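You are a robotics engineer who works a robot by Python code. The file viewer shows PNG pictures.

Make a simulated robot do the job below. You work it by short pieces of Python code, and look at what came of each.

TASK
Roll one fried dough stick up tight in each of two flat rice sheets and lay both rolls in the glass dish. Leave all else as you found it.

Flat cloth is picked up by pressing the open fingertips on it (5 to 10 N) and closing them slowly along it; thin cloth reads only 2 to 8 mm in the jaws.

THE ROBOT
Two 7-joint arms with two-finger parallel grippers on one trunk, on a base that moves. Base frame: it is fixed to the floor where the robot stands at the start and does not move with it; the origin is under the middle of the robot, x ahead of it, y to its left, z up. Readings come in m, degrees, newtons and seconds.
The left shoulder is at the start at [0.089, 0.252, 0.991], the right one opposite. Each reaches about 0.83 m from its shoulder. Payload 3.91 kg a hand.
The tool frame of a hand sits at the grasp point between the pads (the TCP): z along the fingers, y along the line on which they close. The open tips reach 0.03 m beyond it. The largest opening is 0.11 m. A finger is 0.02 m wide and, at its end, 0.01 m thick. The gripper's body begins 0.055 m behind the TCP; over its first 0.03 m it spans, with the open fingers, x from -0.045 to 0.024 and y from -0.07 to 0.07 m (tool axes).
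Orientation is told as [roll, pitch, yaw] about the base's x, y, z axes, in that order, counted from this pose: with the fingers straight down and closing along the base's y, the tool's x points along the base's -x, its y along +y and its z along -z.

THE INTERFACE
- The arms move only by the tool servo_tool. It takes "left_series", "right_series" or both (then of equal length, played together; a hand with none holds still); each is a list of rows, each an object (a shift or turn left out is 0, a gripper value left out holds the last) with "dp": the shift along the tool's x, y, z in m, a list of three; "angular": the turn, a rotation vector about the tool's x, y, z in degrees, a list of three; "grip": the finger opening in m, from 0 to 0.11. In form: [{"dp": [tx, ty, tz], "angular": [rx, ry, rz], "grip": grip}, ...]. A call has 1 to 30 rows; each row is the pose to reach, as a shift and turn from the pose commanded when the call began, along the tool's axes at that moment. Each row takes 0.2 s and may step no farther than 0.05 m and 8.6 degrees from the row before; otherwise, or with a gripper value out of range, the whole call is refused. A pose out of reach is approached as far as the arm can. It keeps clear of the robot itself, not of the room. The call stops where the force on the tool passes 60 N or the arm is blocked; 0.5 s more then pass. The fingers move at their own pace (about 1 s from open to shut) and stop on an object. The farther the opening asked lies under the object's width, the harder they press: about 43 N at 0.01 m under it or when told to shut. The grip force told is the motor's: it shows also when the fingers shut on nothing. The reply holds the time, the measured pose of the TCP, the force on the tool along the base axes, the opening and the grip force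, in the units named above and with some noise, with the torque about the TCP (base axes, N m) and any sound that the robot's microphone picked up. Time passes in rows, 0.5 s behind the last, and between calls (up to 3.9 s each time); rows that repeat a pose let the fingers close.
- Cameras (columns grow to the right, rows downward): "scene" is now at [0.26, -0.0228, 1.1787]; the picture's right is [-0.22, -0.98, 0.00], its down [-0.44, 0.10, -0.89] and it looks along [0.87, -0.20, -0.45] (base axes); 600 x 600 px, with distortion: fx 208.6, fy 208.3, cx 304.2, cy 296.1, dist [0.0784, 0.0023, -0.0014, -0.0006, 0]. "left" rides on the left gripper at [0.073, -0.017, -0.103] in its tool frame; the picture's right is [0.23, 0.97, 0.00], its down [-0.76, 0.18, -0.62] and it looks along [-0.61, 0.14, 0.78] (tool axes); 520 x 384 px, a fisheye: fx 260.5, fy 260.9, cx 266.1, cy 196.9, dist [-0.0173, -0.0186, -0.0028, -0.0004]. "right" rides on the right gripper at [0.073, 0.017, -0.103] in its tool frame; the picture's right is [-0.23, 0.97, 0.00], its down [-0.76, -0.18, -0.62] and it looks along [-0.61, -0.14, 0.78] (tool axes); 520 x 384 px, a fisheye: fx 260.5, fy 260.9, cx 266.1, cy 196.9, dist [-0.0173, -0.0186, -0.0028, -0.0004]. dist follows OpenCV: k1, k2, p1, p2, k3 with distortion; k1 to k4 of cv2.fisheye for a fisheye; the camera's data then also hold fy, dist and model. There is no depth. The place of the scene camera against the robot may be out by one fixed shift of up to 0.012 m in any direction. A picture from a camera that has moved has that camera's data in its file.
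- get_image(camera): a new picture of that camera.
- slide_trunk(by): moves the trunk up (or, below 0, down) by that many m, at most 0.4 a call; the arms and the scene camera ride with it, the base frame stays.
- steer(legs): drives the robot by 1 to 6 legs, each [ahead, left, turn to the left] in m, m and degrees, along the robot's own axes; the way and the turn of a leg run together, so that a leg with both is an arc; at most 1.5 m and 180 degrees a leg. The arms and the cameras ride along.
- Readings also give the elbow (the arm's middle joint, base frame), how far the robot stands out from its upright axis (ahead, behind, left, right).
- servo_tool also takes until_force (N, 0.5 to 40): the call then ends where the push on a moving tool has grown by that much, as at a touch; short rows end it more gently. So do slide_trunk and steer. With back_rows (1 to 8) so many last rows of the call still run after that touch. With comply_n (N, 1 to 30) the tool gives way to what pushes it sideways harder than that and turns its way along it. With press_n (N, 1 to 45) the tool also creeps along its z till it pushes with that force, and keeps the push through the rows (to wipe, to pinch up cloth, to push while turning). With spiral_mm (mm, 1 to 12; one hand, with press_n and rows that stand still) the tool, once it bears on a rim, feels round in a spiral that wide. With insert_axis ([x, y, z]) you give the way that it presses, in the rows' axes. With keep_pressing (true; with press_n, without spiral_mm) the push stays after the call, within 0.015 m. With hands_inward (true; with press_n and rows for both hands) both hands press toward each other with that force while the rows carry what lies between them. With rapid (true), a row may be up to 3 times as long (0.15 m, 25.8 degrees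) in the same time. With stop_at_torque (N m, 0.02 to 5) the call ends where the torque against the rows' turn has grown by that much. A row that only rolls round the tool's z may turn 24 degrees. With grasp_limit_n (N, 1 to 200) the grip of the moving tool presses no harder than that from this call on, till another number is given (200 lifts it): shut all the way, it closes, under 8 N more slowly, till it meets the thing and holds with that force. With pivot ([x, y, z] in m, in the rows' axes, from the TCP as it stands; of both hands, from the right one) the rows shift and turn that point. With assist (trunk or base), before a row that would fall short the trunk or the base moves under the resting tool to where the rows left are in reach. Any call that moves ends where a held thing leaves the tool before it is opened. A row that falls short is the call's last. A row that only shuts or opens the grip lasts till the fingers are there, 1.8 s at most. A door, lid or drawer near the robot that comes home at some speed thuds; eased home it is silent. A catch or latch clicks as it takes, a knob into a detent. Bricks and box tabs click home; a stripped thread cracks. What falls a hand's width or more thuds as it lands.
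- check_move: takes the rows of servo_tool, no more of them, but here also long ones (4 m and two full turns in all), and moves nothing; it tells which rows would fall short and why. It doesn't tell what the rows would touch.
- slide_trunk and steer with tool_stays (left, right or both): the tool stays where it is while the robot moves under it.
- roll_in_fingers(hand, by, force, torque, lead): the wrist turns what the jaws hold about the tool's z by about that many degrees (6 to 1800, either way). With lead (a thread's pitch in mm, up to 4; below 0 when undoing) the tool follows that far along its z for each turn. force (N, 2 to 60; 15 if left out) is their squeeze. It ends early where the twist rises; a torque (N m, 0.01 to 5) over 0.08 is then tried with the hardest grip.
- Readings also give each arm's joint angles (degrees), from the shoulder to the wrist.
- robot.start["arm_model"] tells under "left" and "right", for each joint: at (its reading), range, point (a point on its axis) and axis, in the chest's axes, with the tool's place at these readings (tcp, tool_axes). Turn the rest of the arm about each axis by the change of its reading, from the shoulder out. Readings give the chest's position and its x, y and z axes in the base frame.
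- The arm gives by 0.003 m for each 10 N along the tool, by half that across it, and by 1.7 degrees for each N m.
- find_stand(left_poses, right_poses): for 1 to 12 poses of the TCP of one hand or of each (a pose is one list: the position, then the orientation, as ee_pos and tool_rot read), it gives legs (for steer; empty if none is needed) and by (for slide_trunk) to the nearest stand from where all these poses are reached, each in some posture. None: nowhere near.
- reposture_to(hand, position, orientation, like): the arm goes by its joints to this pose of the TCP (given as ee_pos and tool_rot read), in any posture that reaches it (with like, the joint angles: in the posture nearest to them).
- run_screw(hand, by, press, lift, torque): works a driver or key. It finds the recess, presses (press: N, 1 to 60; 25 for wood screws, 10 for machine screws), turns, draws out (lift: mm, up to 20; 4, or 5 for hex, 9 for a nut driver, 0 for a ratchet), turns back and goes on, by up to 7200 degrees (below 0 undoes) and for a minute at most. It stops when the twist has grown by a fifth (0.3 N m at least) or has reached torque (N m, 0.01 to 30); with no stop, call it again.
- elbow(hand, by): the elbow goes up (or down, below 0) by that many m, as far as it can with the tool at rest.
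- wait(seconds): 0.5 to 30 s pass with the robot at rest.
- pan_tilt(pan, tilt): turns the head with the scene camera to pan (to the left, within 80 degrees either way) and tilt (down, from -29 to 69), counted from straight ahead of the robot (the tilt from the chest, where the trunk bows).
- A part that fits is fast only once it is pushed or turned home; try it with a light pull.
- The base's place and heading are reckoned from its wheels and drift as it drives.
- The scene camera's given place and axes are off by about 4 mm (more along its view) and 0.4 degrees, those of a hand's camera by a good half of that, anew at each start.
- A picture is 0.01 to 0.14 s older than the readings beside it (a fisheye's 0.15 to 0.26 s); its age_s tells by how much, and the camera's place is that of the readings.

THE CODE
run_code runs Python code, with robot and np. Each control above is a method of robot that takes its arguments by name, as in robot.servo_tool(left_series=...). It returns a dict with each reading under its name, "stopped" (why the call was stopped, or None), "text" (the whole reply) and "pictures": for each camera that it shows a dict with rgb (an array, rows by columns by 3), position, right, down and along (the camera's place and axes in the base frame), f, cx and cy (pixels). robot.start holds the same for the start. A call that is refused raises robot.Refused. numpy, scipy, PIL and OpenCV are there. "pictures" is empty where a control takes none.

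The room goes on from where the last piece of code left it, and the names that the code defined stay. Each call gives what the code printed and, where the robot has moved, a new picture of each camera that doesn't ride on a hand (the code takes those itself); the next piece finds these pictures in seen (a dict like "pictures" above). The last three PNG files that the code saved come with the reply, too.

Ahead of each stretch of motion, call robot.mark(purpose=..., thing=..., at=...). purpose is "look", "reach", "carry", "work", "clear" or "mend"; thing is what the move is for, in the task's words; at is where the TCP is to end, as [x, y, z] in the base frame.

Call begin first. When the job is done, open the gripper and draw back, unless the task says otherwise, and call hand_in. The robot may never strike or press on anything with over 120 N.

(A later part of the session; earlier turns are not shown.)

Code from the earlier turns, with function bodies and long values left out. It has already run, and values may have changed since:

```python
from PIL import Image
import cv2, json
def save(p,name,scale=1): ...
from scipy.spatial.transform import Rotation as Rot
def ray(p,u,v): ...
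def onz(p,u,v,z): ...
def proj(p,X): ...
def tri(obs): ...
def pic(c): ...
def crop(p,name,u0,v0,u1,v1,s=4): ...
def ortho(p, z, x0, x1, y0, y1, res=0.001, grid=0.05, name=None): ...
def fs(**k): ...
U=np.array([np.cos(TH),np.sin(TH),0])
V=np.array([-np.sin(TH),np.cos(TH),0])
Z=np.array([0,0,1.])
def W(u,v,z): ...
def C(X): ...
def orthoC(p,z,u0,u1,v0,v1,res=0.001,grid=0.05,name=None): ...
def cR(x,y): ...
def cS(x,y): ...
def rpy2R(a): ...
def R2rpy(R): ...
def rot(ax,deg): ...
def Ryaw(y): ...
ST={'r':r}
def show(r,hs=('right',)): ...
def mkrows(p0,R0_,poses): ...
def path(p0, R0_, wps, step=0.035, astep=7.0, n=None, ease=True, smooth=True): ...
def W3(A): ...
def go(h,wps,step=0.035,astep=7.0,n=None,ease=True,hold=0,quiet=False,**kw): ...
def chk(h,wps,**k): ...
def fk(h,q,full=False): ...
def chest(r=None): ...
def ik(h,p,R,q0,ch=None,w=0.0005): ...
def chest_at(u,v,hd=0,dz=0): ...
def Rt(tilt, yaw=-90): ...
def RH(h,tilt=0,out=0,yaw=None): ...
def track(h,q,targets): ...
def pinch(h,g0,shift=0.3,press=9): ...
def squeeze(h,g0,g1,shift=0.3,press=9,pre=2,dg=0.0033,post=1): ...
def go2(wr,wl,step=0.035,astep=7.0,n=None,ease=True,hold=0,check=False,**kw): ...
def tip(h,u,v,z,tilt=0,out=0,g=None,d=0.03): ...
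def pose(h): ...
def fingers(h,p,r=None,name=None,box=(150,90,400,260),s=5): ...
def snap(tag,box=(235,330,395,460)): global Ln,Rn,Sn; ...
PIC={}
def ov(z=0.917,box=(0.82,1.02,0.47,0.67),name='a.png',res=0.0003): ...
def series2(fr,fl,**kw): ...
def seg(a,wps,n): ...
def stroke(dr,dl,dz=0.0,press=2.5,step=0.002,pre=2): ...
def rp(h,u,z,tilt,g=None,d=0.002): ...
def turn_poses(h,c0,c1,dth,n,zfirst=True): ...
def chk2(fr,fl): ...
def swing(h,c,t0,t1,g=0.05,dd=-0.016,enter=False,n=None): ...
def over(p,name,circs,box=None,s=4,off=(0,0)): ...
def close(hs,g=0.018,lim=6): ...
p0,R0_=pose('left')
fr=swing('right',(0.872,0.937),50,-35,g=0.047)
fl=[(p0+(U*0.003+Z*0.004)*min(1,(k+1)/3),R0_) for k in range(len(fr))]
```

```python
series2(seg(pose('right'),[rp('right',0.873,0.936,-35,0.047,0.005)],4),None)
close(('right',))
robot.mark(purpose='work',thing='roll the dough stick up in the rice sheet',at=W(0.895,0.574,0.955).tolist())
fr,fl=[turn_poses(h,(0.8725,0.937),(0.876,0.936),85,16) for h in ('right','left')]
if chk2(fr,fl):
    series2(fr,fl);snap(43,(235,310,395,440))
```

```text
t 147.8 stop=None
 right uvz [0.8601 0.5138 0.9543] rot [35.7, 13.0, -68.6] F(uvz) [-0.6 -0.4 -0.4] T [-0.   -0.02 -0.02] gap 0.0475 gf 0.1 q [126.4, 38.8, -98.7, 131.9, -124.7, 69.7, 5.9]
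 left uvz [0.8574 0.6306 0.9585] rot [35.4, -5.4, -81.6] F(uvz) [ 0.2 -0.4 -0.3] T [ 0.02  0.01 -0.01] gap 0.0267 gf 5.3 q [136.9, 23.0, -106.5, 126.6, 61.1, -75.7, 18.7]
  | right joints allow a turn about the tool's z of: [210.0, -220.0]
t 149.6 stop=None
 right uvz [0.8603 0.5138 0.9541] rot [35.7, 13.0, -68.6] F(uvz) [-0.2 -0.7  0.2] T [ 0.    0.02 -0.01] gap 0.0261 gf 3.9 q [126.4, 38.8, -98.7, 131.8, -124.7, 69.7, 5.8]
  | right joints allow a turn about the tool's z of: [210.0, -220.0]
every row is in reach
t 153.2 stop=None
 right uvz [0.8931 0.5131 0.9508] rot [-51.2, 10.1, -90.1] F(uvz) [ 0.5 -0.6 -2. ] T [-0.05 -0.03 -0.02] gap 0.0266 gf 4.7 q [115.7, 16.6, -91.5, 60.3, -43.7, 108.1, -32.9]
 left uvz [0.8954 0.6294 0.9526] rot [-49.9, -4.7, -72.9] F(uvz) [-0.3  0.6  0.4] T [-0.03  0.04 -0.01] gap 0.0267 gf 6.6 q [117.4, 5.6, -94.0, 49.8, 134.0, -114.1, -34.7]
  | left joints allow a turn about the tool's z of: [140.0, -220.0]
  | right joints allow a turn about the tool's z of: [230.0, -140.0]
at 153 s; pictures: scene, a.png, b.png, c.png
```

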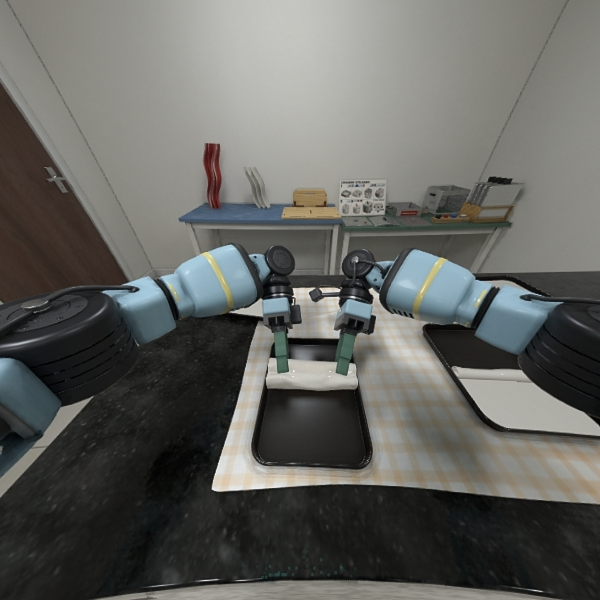

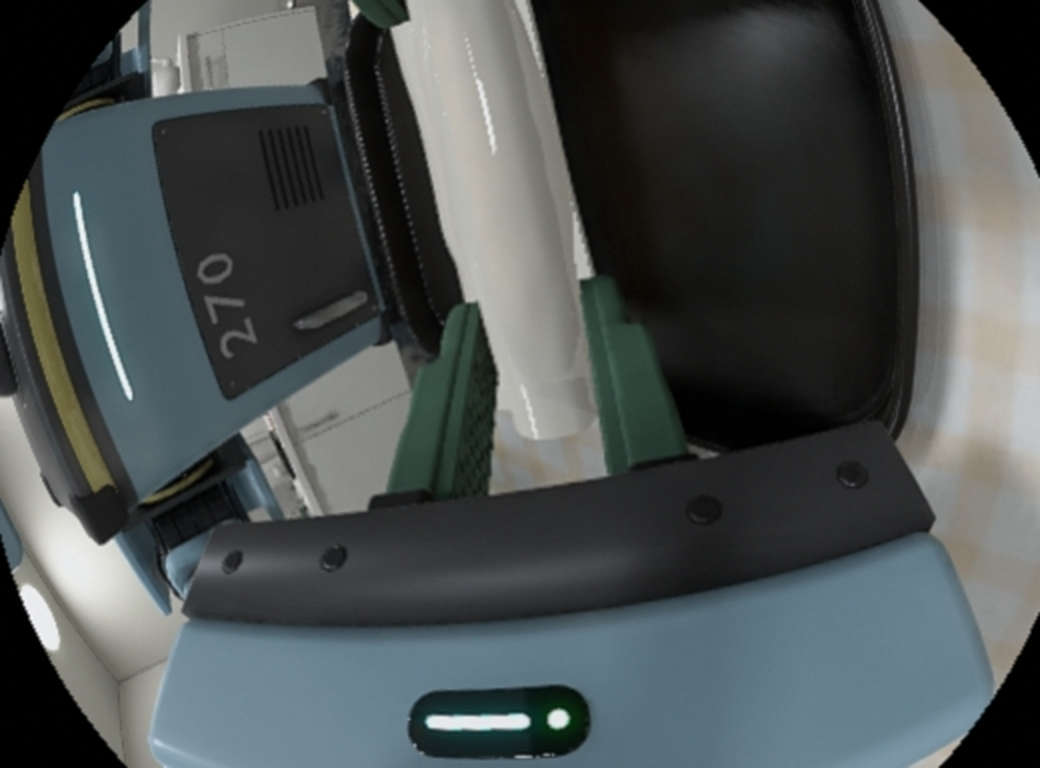

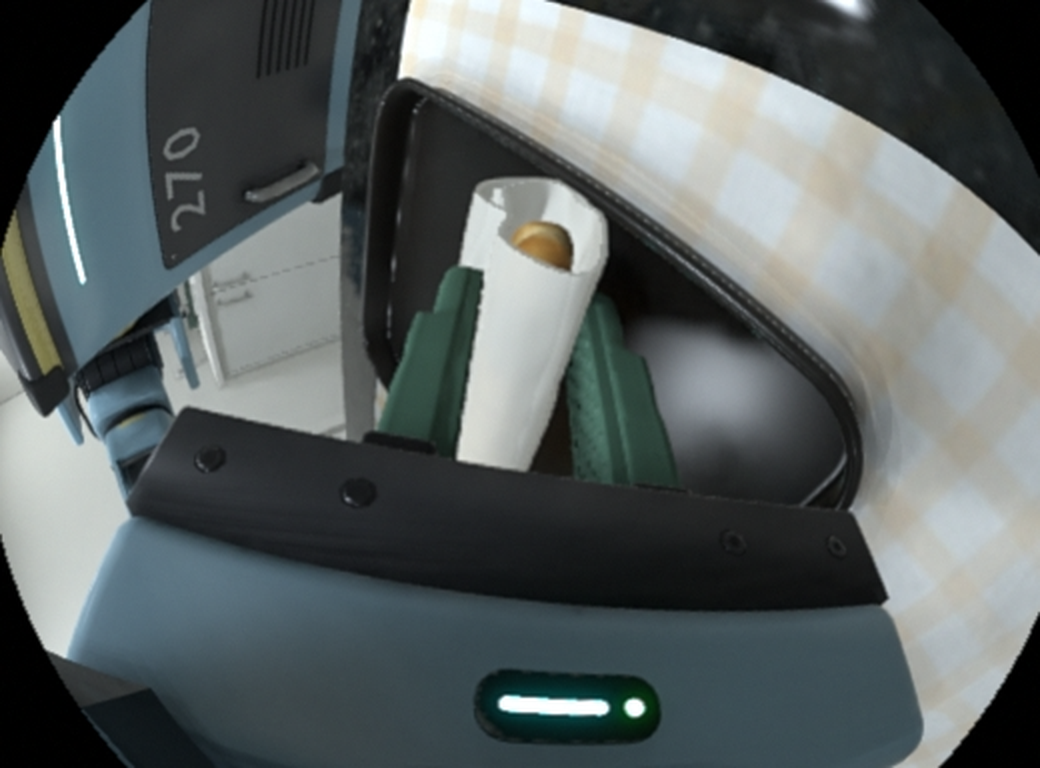

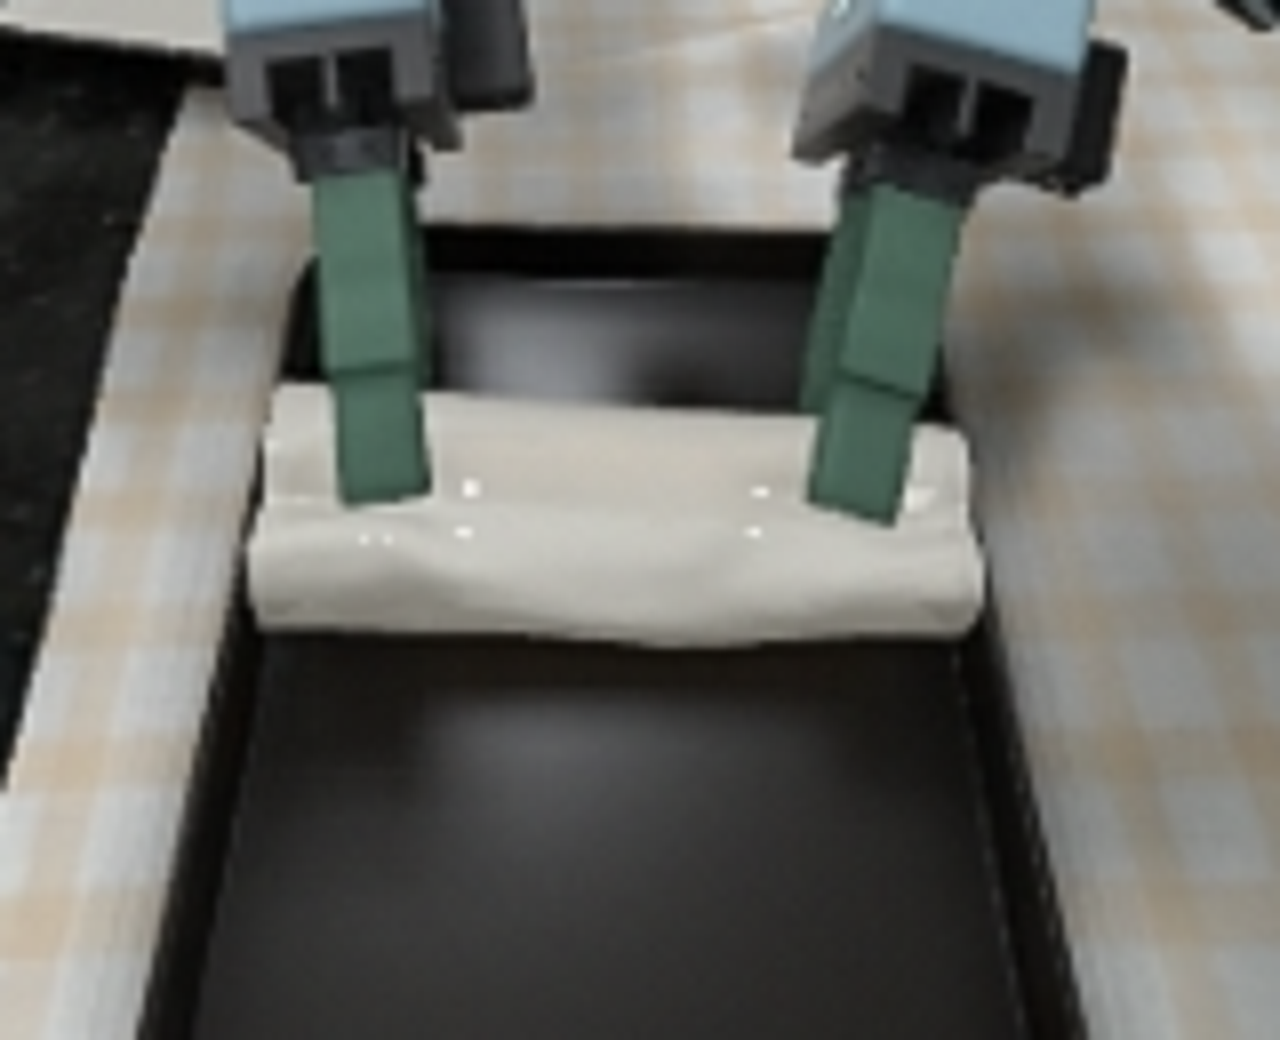

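```python
crop(Ln,'a.png',215,75,325,165,11)
crop(PIC[42][1],'b.png',215,75,325,165,11)
crop(Rn,'c.png',180,0,340,230,5)
```

```text
at 153 s; pictures: a.png, b.png, c.png
```

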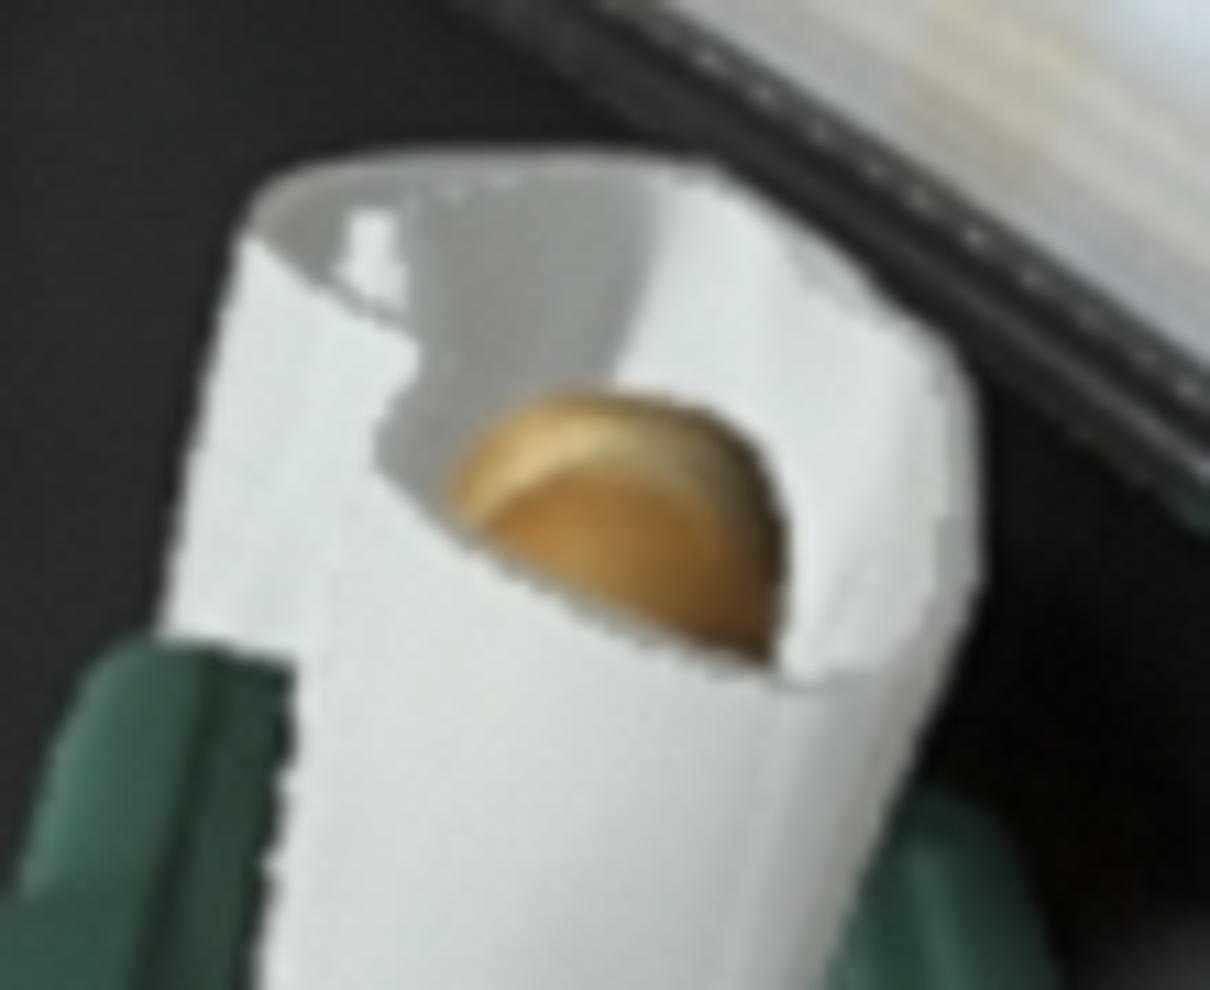

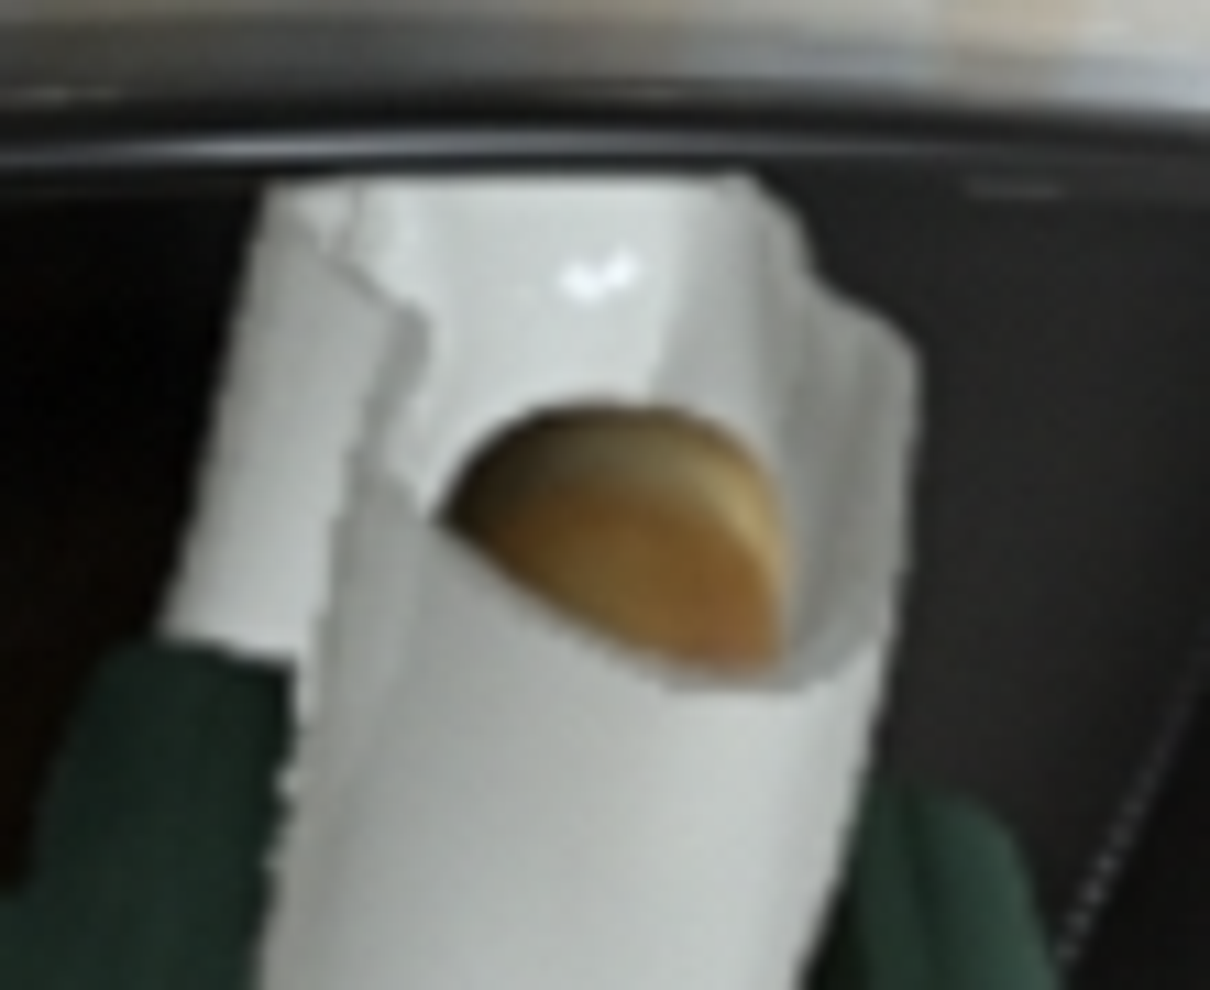

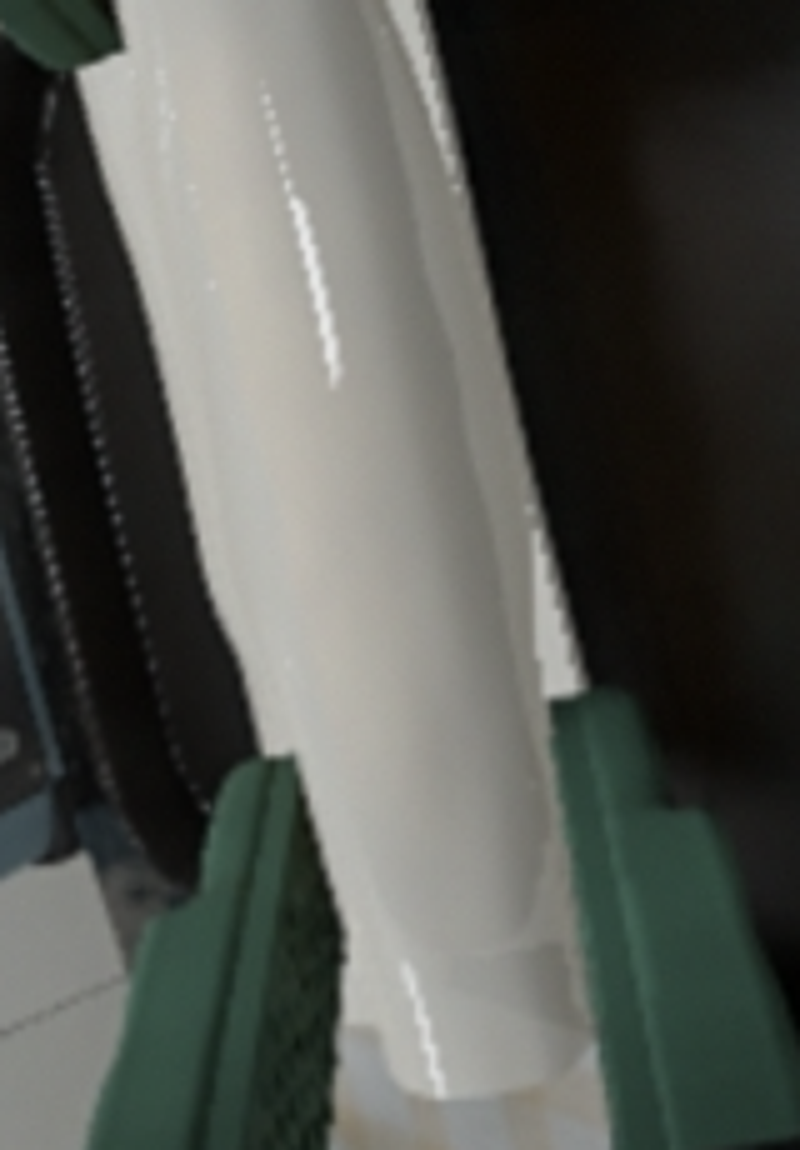

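```python
def cpath(h,c0,wps,n):
    # wps: (u,z,dtheta) of the roll's axis; keeps the present grip
    from scipy.interpolate import PchipInterpolator
    p0,R0_=pose(h);A=np.array([[c0[0],c0[1],0]]+[list(w) for w in wps],float)
    L=np.maximum(np.hypot(np.diff(A[:,0]),np.diff(A[:,1]))/0.008,np.abs(np.diff(A[:,2]))/6.5);s=np.r_[0,np.cumsum(L)]
    t=np.arange(1,n+1)/n;t=(t-0.25*np.sin(2*np.pi*t)/(2*np.pi))*s[-1]
    B=PchipInterpolator(s,A)(np.clip(t,0,s[-1]));a=W(c0[0],0,c0[1]);out=[]
    for u,z,th in B:
        Rk=Rot.from_rotvec(V*np.radians(th)).as_matrix();out.append((W(u,0,z)+Rk@(p0-a),Rk@R0_))
    return out
robot.mark(purpose='mend',thing='unwind the loose roll to wind it tighter',at=W(0.955,0.574,1.015).tolist())
wp=[(0.885,0.965,-15),(0.93,0.992,-55),(0.972,0.998,-90)]
fr,fl=[cpath(h,(0.876,0.936),wp,19) for h in ('right','left')]
if chk2(fr,fl):
    series2(fr,fl);snap(44,(235,260,395,390))
```

```text
every row is in reach
t 157.4 stop=None
 right uvz [0.9548 0.5138 1.0144] rot [40.7, 12.4, -67.3] F(uvz) [0.2 1.5 0.9] T [ 0.04 -0.01  0.  ] gap 0.0259 gf 5.1 q [132.5, 35.9, -97.7, 114.5, -117.0, 62.6, -8.3]
 left uvz [0.9549 0.6302 1.0181] rot [40.8, -4.5, -82.5] F(uvz) [-1.3 -0.4 -1.1] T [ 0.03  0.05 -0.04] gap 0.0264 gf 4.4 q [140.6, 23.1, -105.2, 109.9, 64.9, -69.5, 2.3]
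  | left joints allow a turn about the tool's z of: [180.0, -220.0]
  | right joints allow a turn about the tool's z of: [230.0, -190.0]
at 158 s; pictures: scene, a.png, b.png, c.png
```

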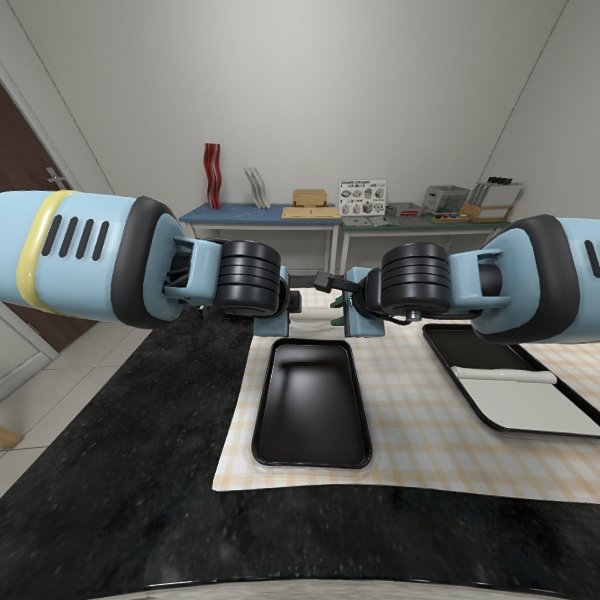

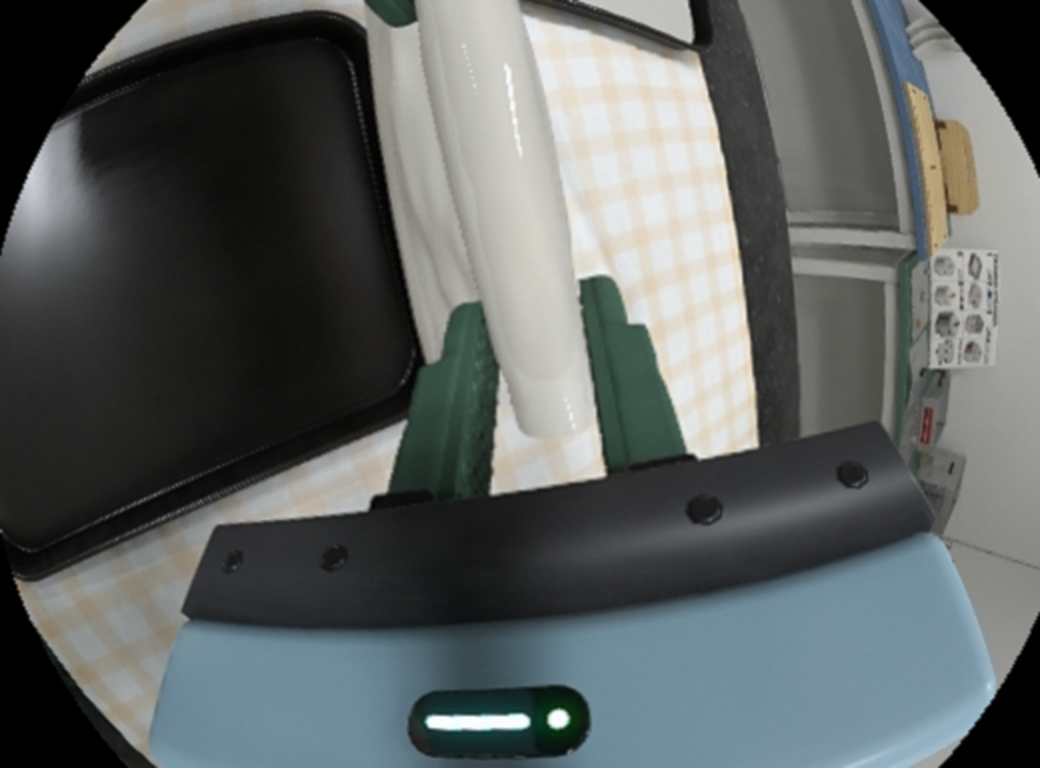

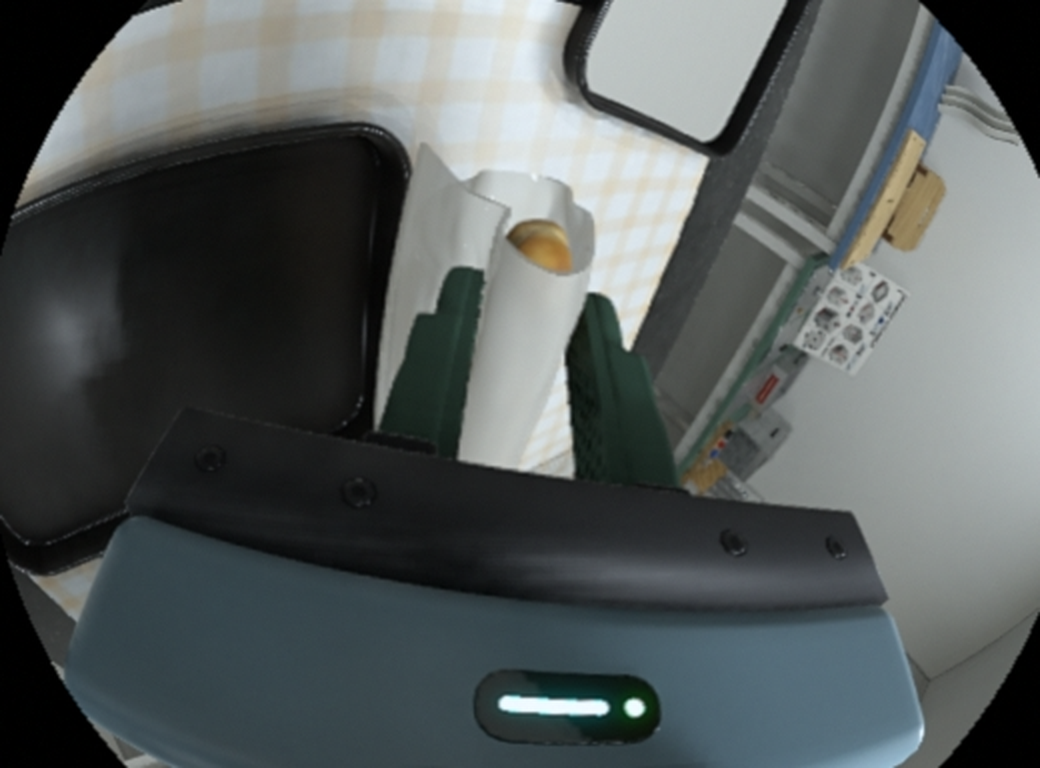

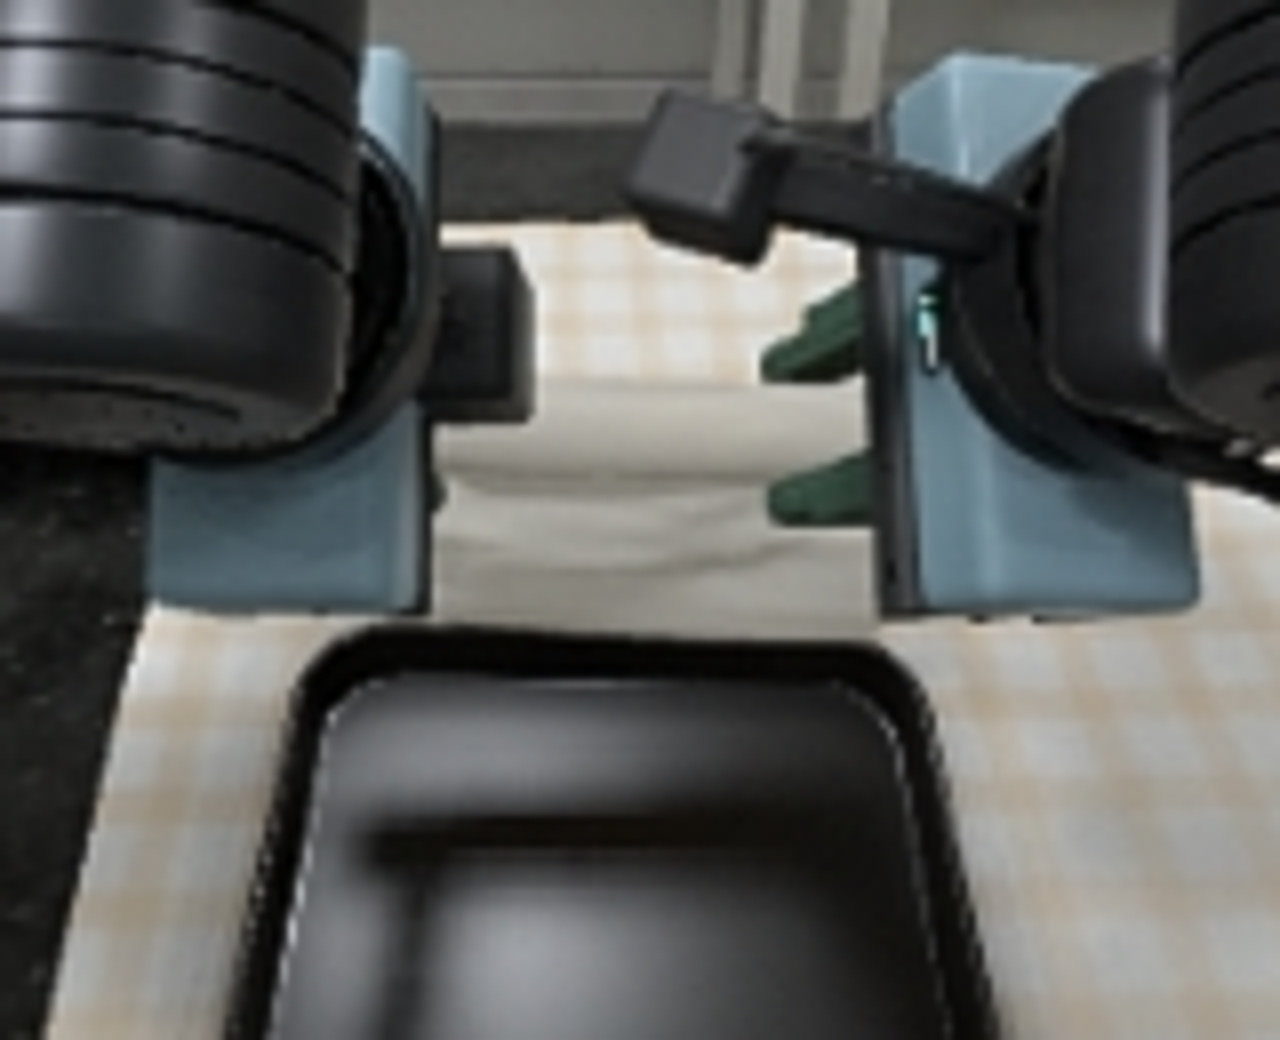

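```python
crop(Ln,'a.png',180,60,320,170,9)
crop(Rn,'b.png',160,0,320,230,5)
```

```text
at 158 s; pictures: a.png, b.png
```

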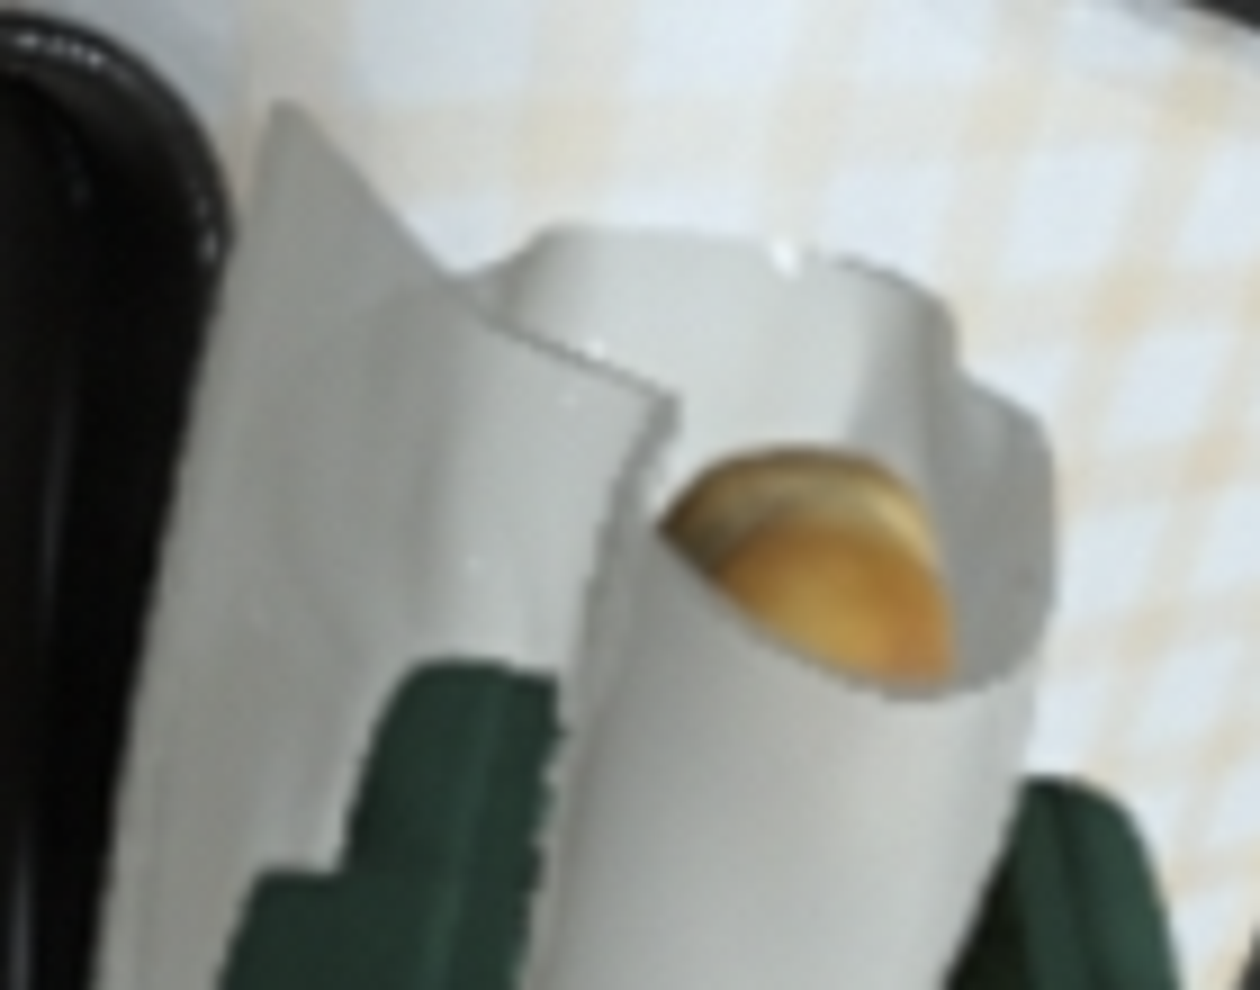

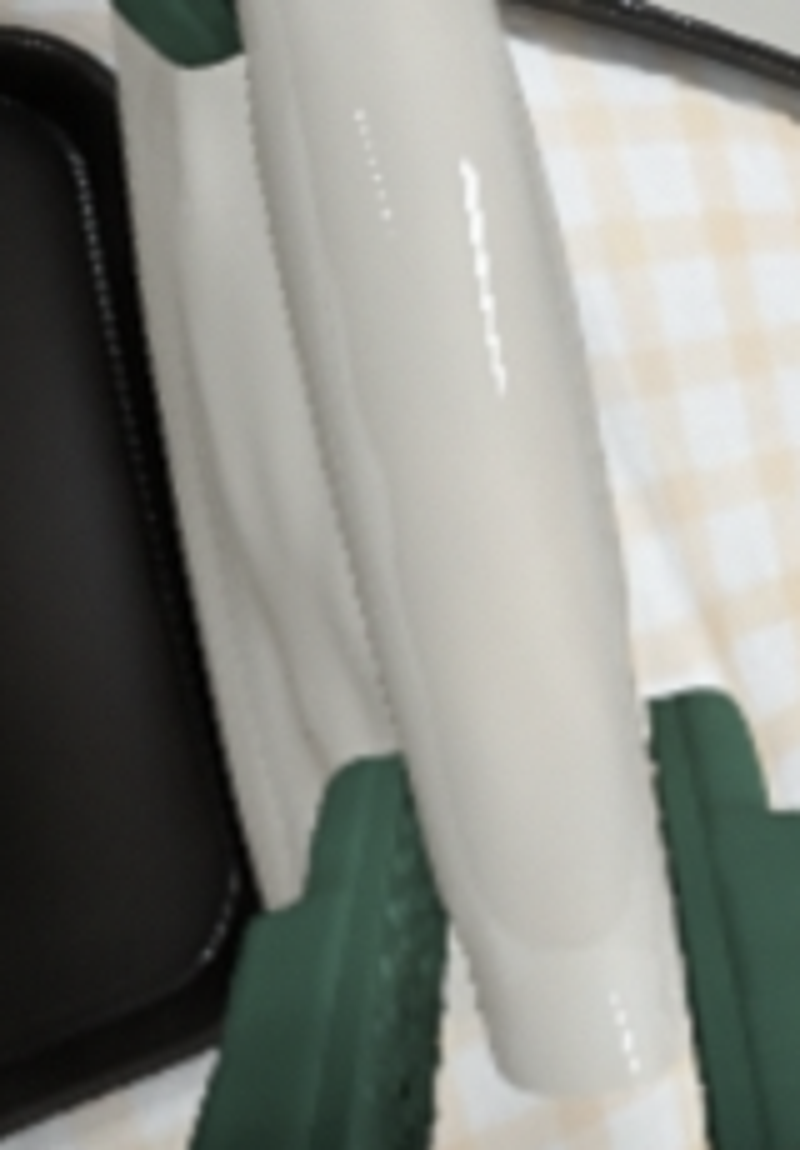

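```python
robot.mark(purpose='mend',thing='lay the rice sheet back in its tray',at=W(0.88,0.574,0.95).tolist())
wp=[(0.962,0.982,0),(0.935,0.955,-5),(0.90,0.932,-12)]
fr,fl=[cpath(h,(0.972,0.998),wp,15) for h in ('right','left')]
if chk2(fr,fl):
    series2(fr,fl);snap(45,(235,310,395,440));crop(Ln,'d.png',180,60,340,170,8)
```

```text
every row is in reach
t 161.1 stop=None
 right uvz [0.8816 0.5125 0.9434] rot [52.9, 9.5, -65.2] F(uvz) [0.5 0.3 2.6] T [ 0.06 -0.04 -0.03] gap 0.0258 gf 6.5 q [123.1, 37.7, -105.3, 134.5, -151.8, 72.7, 13.3]
 left uvz [0.8792 0.6302 0.9483] rot [52.2, -3.4, -83.2] F(uvz) [ 0.1  0.4 -1. ] T [-0.01 -0.02  0.  ] gap 0.0258 gf 5.1 q [135.1, 19.7, -113.5, 129.1, 38.7, -82.3, 27.8]
  | left joints allow a turn about the tool's z of: [240.0, -240.0]
  | right joints allow a turn about the tool's z of: [210.0, -230.0]
at 161 s; pictures: scene, b.png, c.png, d.png
```

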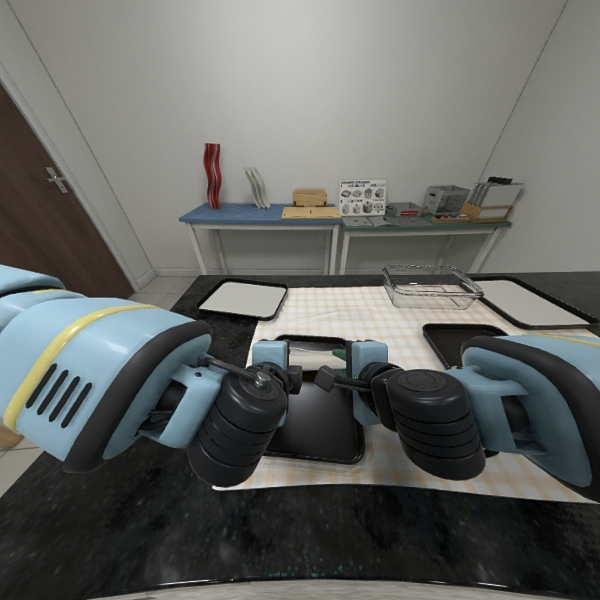

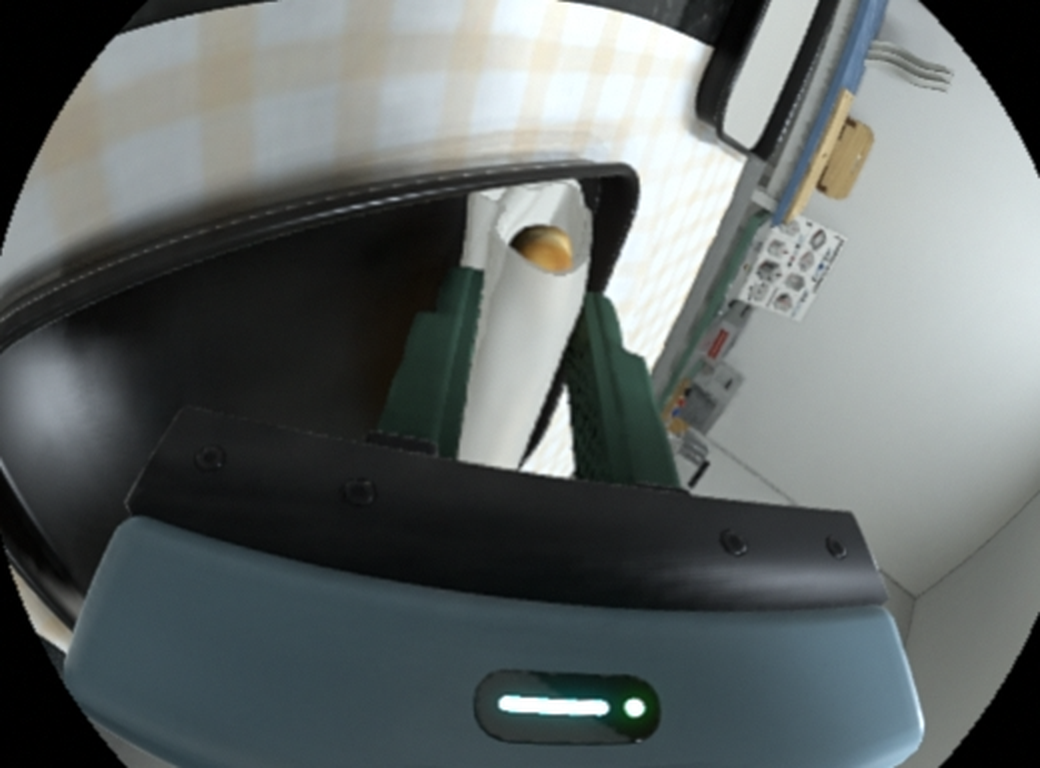

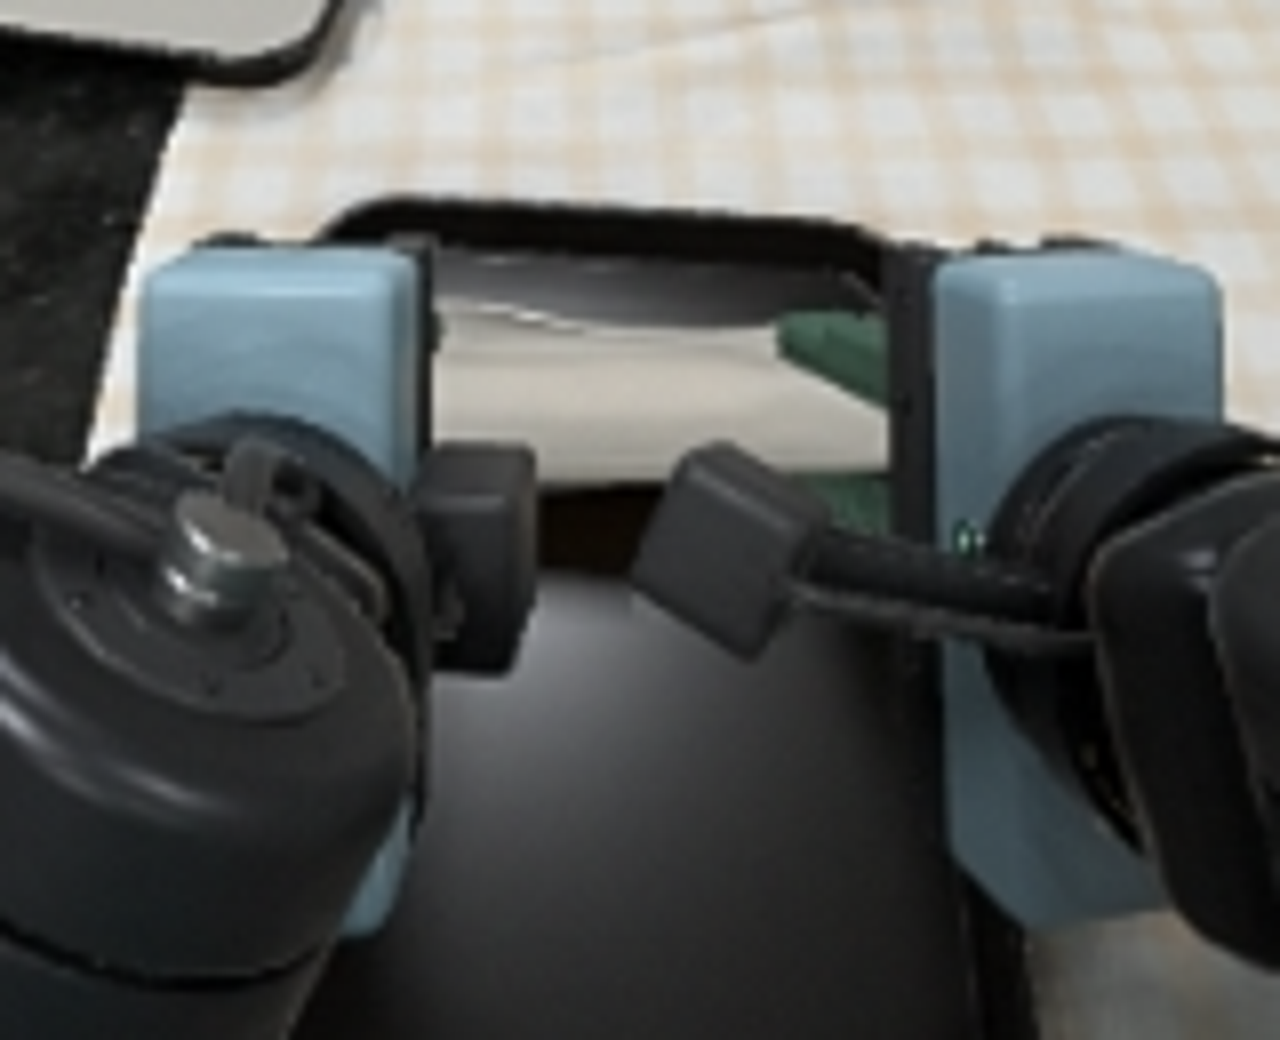

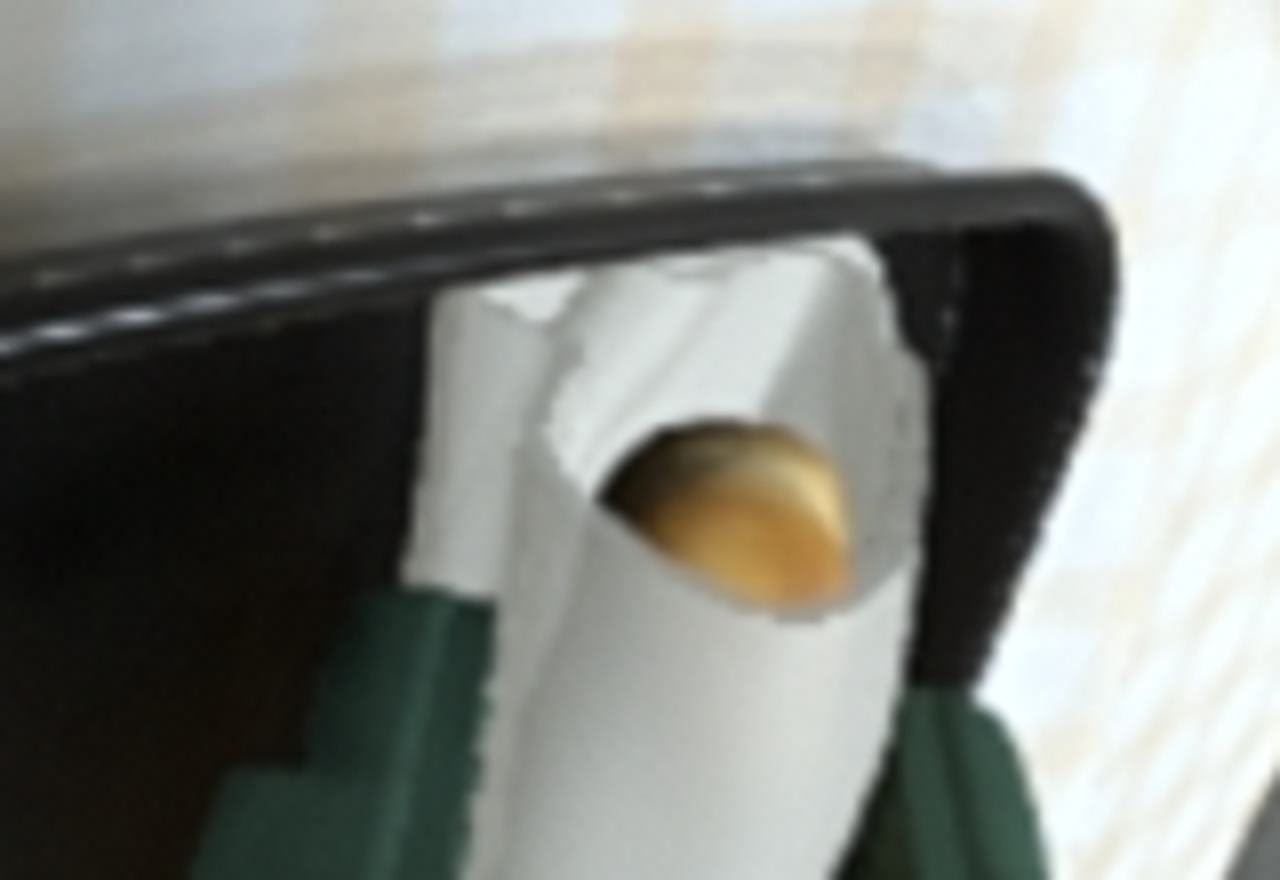

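```python
robot.mark(purpose='mend',thing='new grip to unwind the roll further',at=W(0.92,0.63,0.96).tolist())
pr,Rr=pose('right');pl,Rl=pose('left')
series2([(pr+Z*0.003,Rr),(pr+Z*0.006,Rr)],[(pl+Z*0.001,Rl),(pl+Z*0.002,Rl)])
fl=swing('left',(0.901,0.934),-52,38,g=0.048,dd=-0.018)
if chk2(None,fl):
    series2(None,fl);snap(46,(235,310,395,440));crop(Ln,'d.png',180,40,380,200,6)
```

```text
t 161.9 stop=None
 right uvz [0.8812 0.5128 0.9492] rot [52.8, 9.5, -65.1] F(uvz) [-1.   0.9 -0.8] T [-0.01  0.02  0.02] gap 0.0259 gf 5.8 q [123.8, 37.8, -104.7, 134.6, -150.4, 72.7, 12.8]
 left uvz [0.8797 0.6299 0.9514] rot [52.3, -3.4, -83.1] F(uvz) [-0.3  0.4  0.1] T [0.   0.01 0.03] gap 0.0258 gf 5.1 q [135.3, 19.8, -113.3, 128.9, 39.0, -82.2, 27.6]
  | left joints allow a turn about the tool's z of: [240.0, -240.0]
  | right joints allow a turn about the tool's z of: [210.0, -230.0]
every row is in reach
t 166.2 stop=None
 right uvz [0.8813 0.5129 0.9497] rot [52.9, 9.5, -65.1] F(uvz) [ 0.6  0.6 -0.7] T [-0.03 -0.03  0.  ] gap 0.0258 gf 5.5 q [123.4, 37.8, -105.0, 134.4, -150.9, 72.5, 12.9]
 left uvz [0.9311 0.6308 0.9712] rot [-38.0, -5.5, -73.8] F(uvz) [-0.1  0.2 -1.2] T [ 0.03 -0.03 -0.01] gap 0.0481 gf 0.0 q [122.0, 4.5, -95.6, 46.8, 128.1, -110.1, -39.9]
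  | left joints allow a turn about the tool's z of: [130.0, -220.0]
at 166 s; pictures: scene, b.png, c.png, d.png
```

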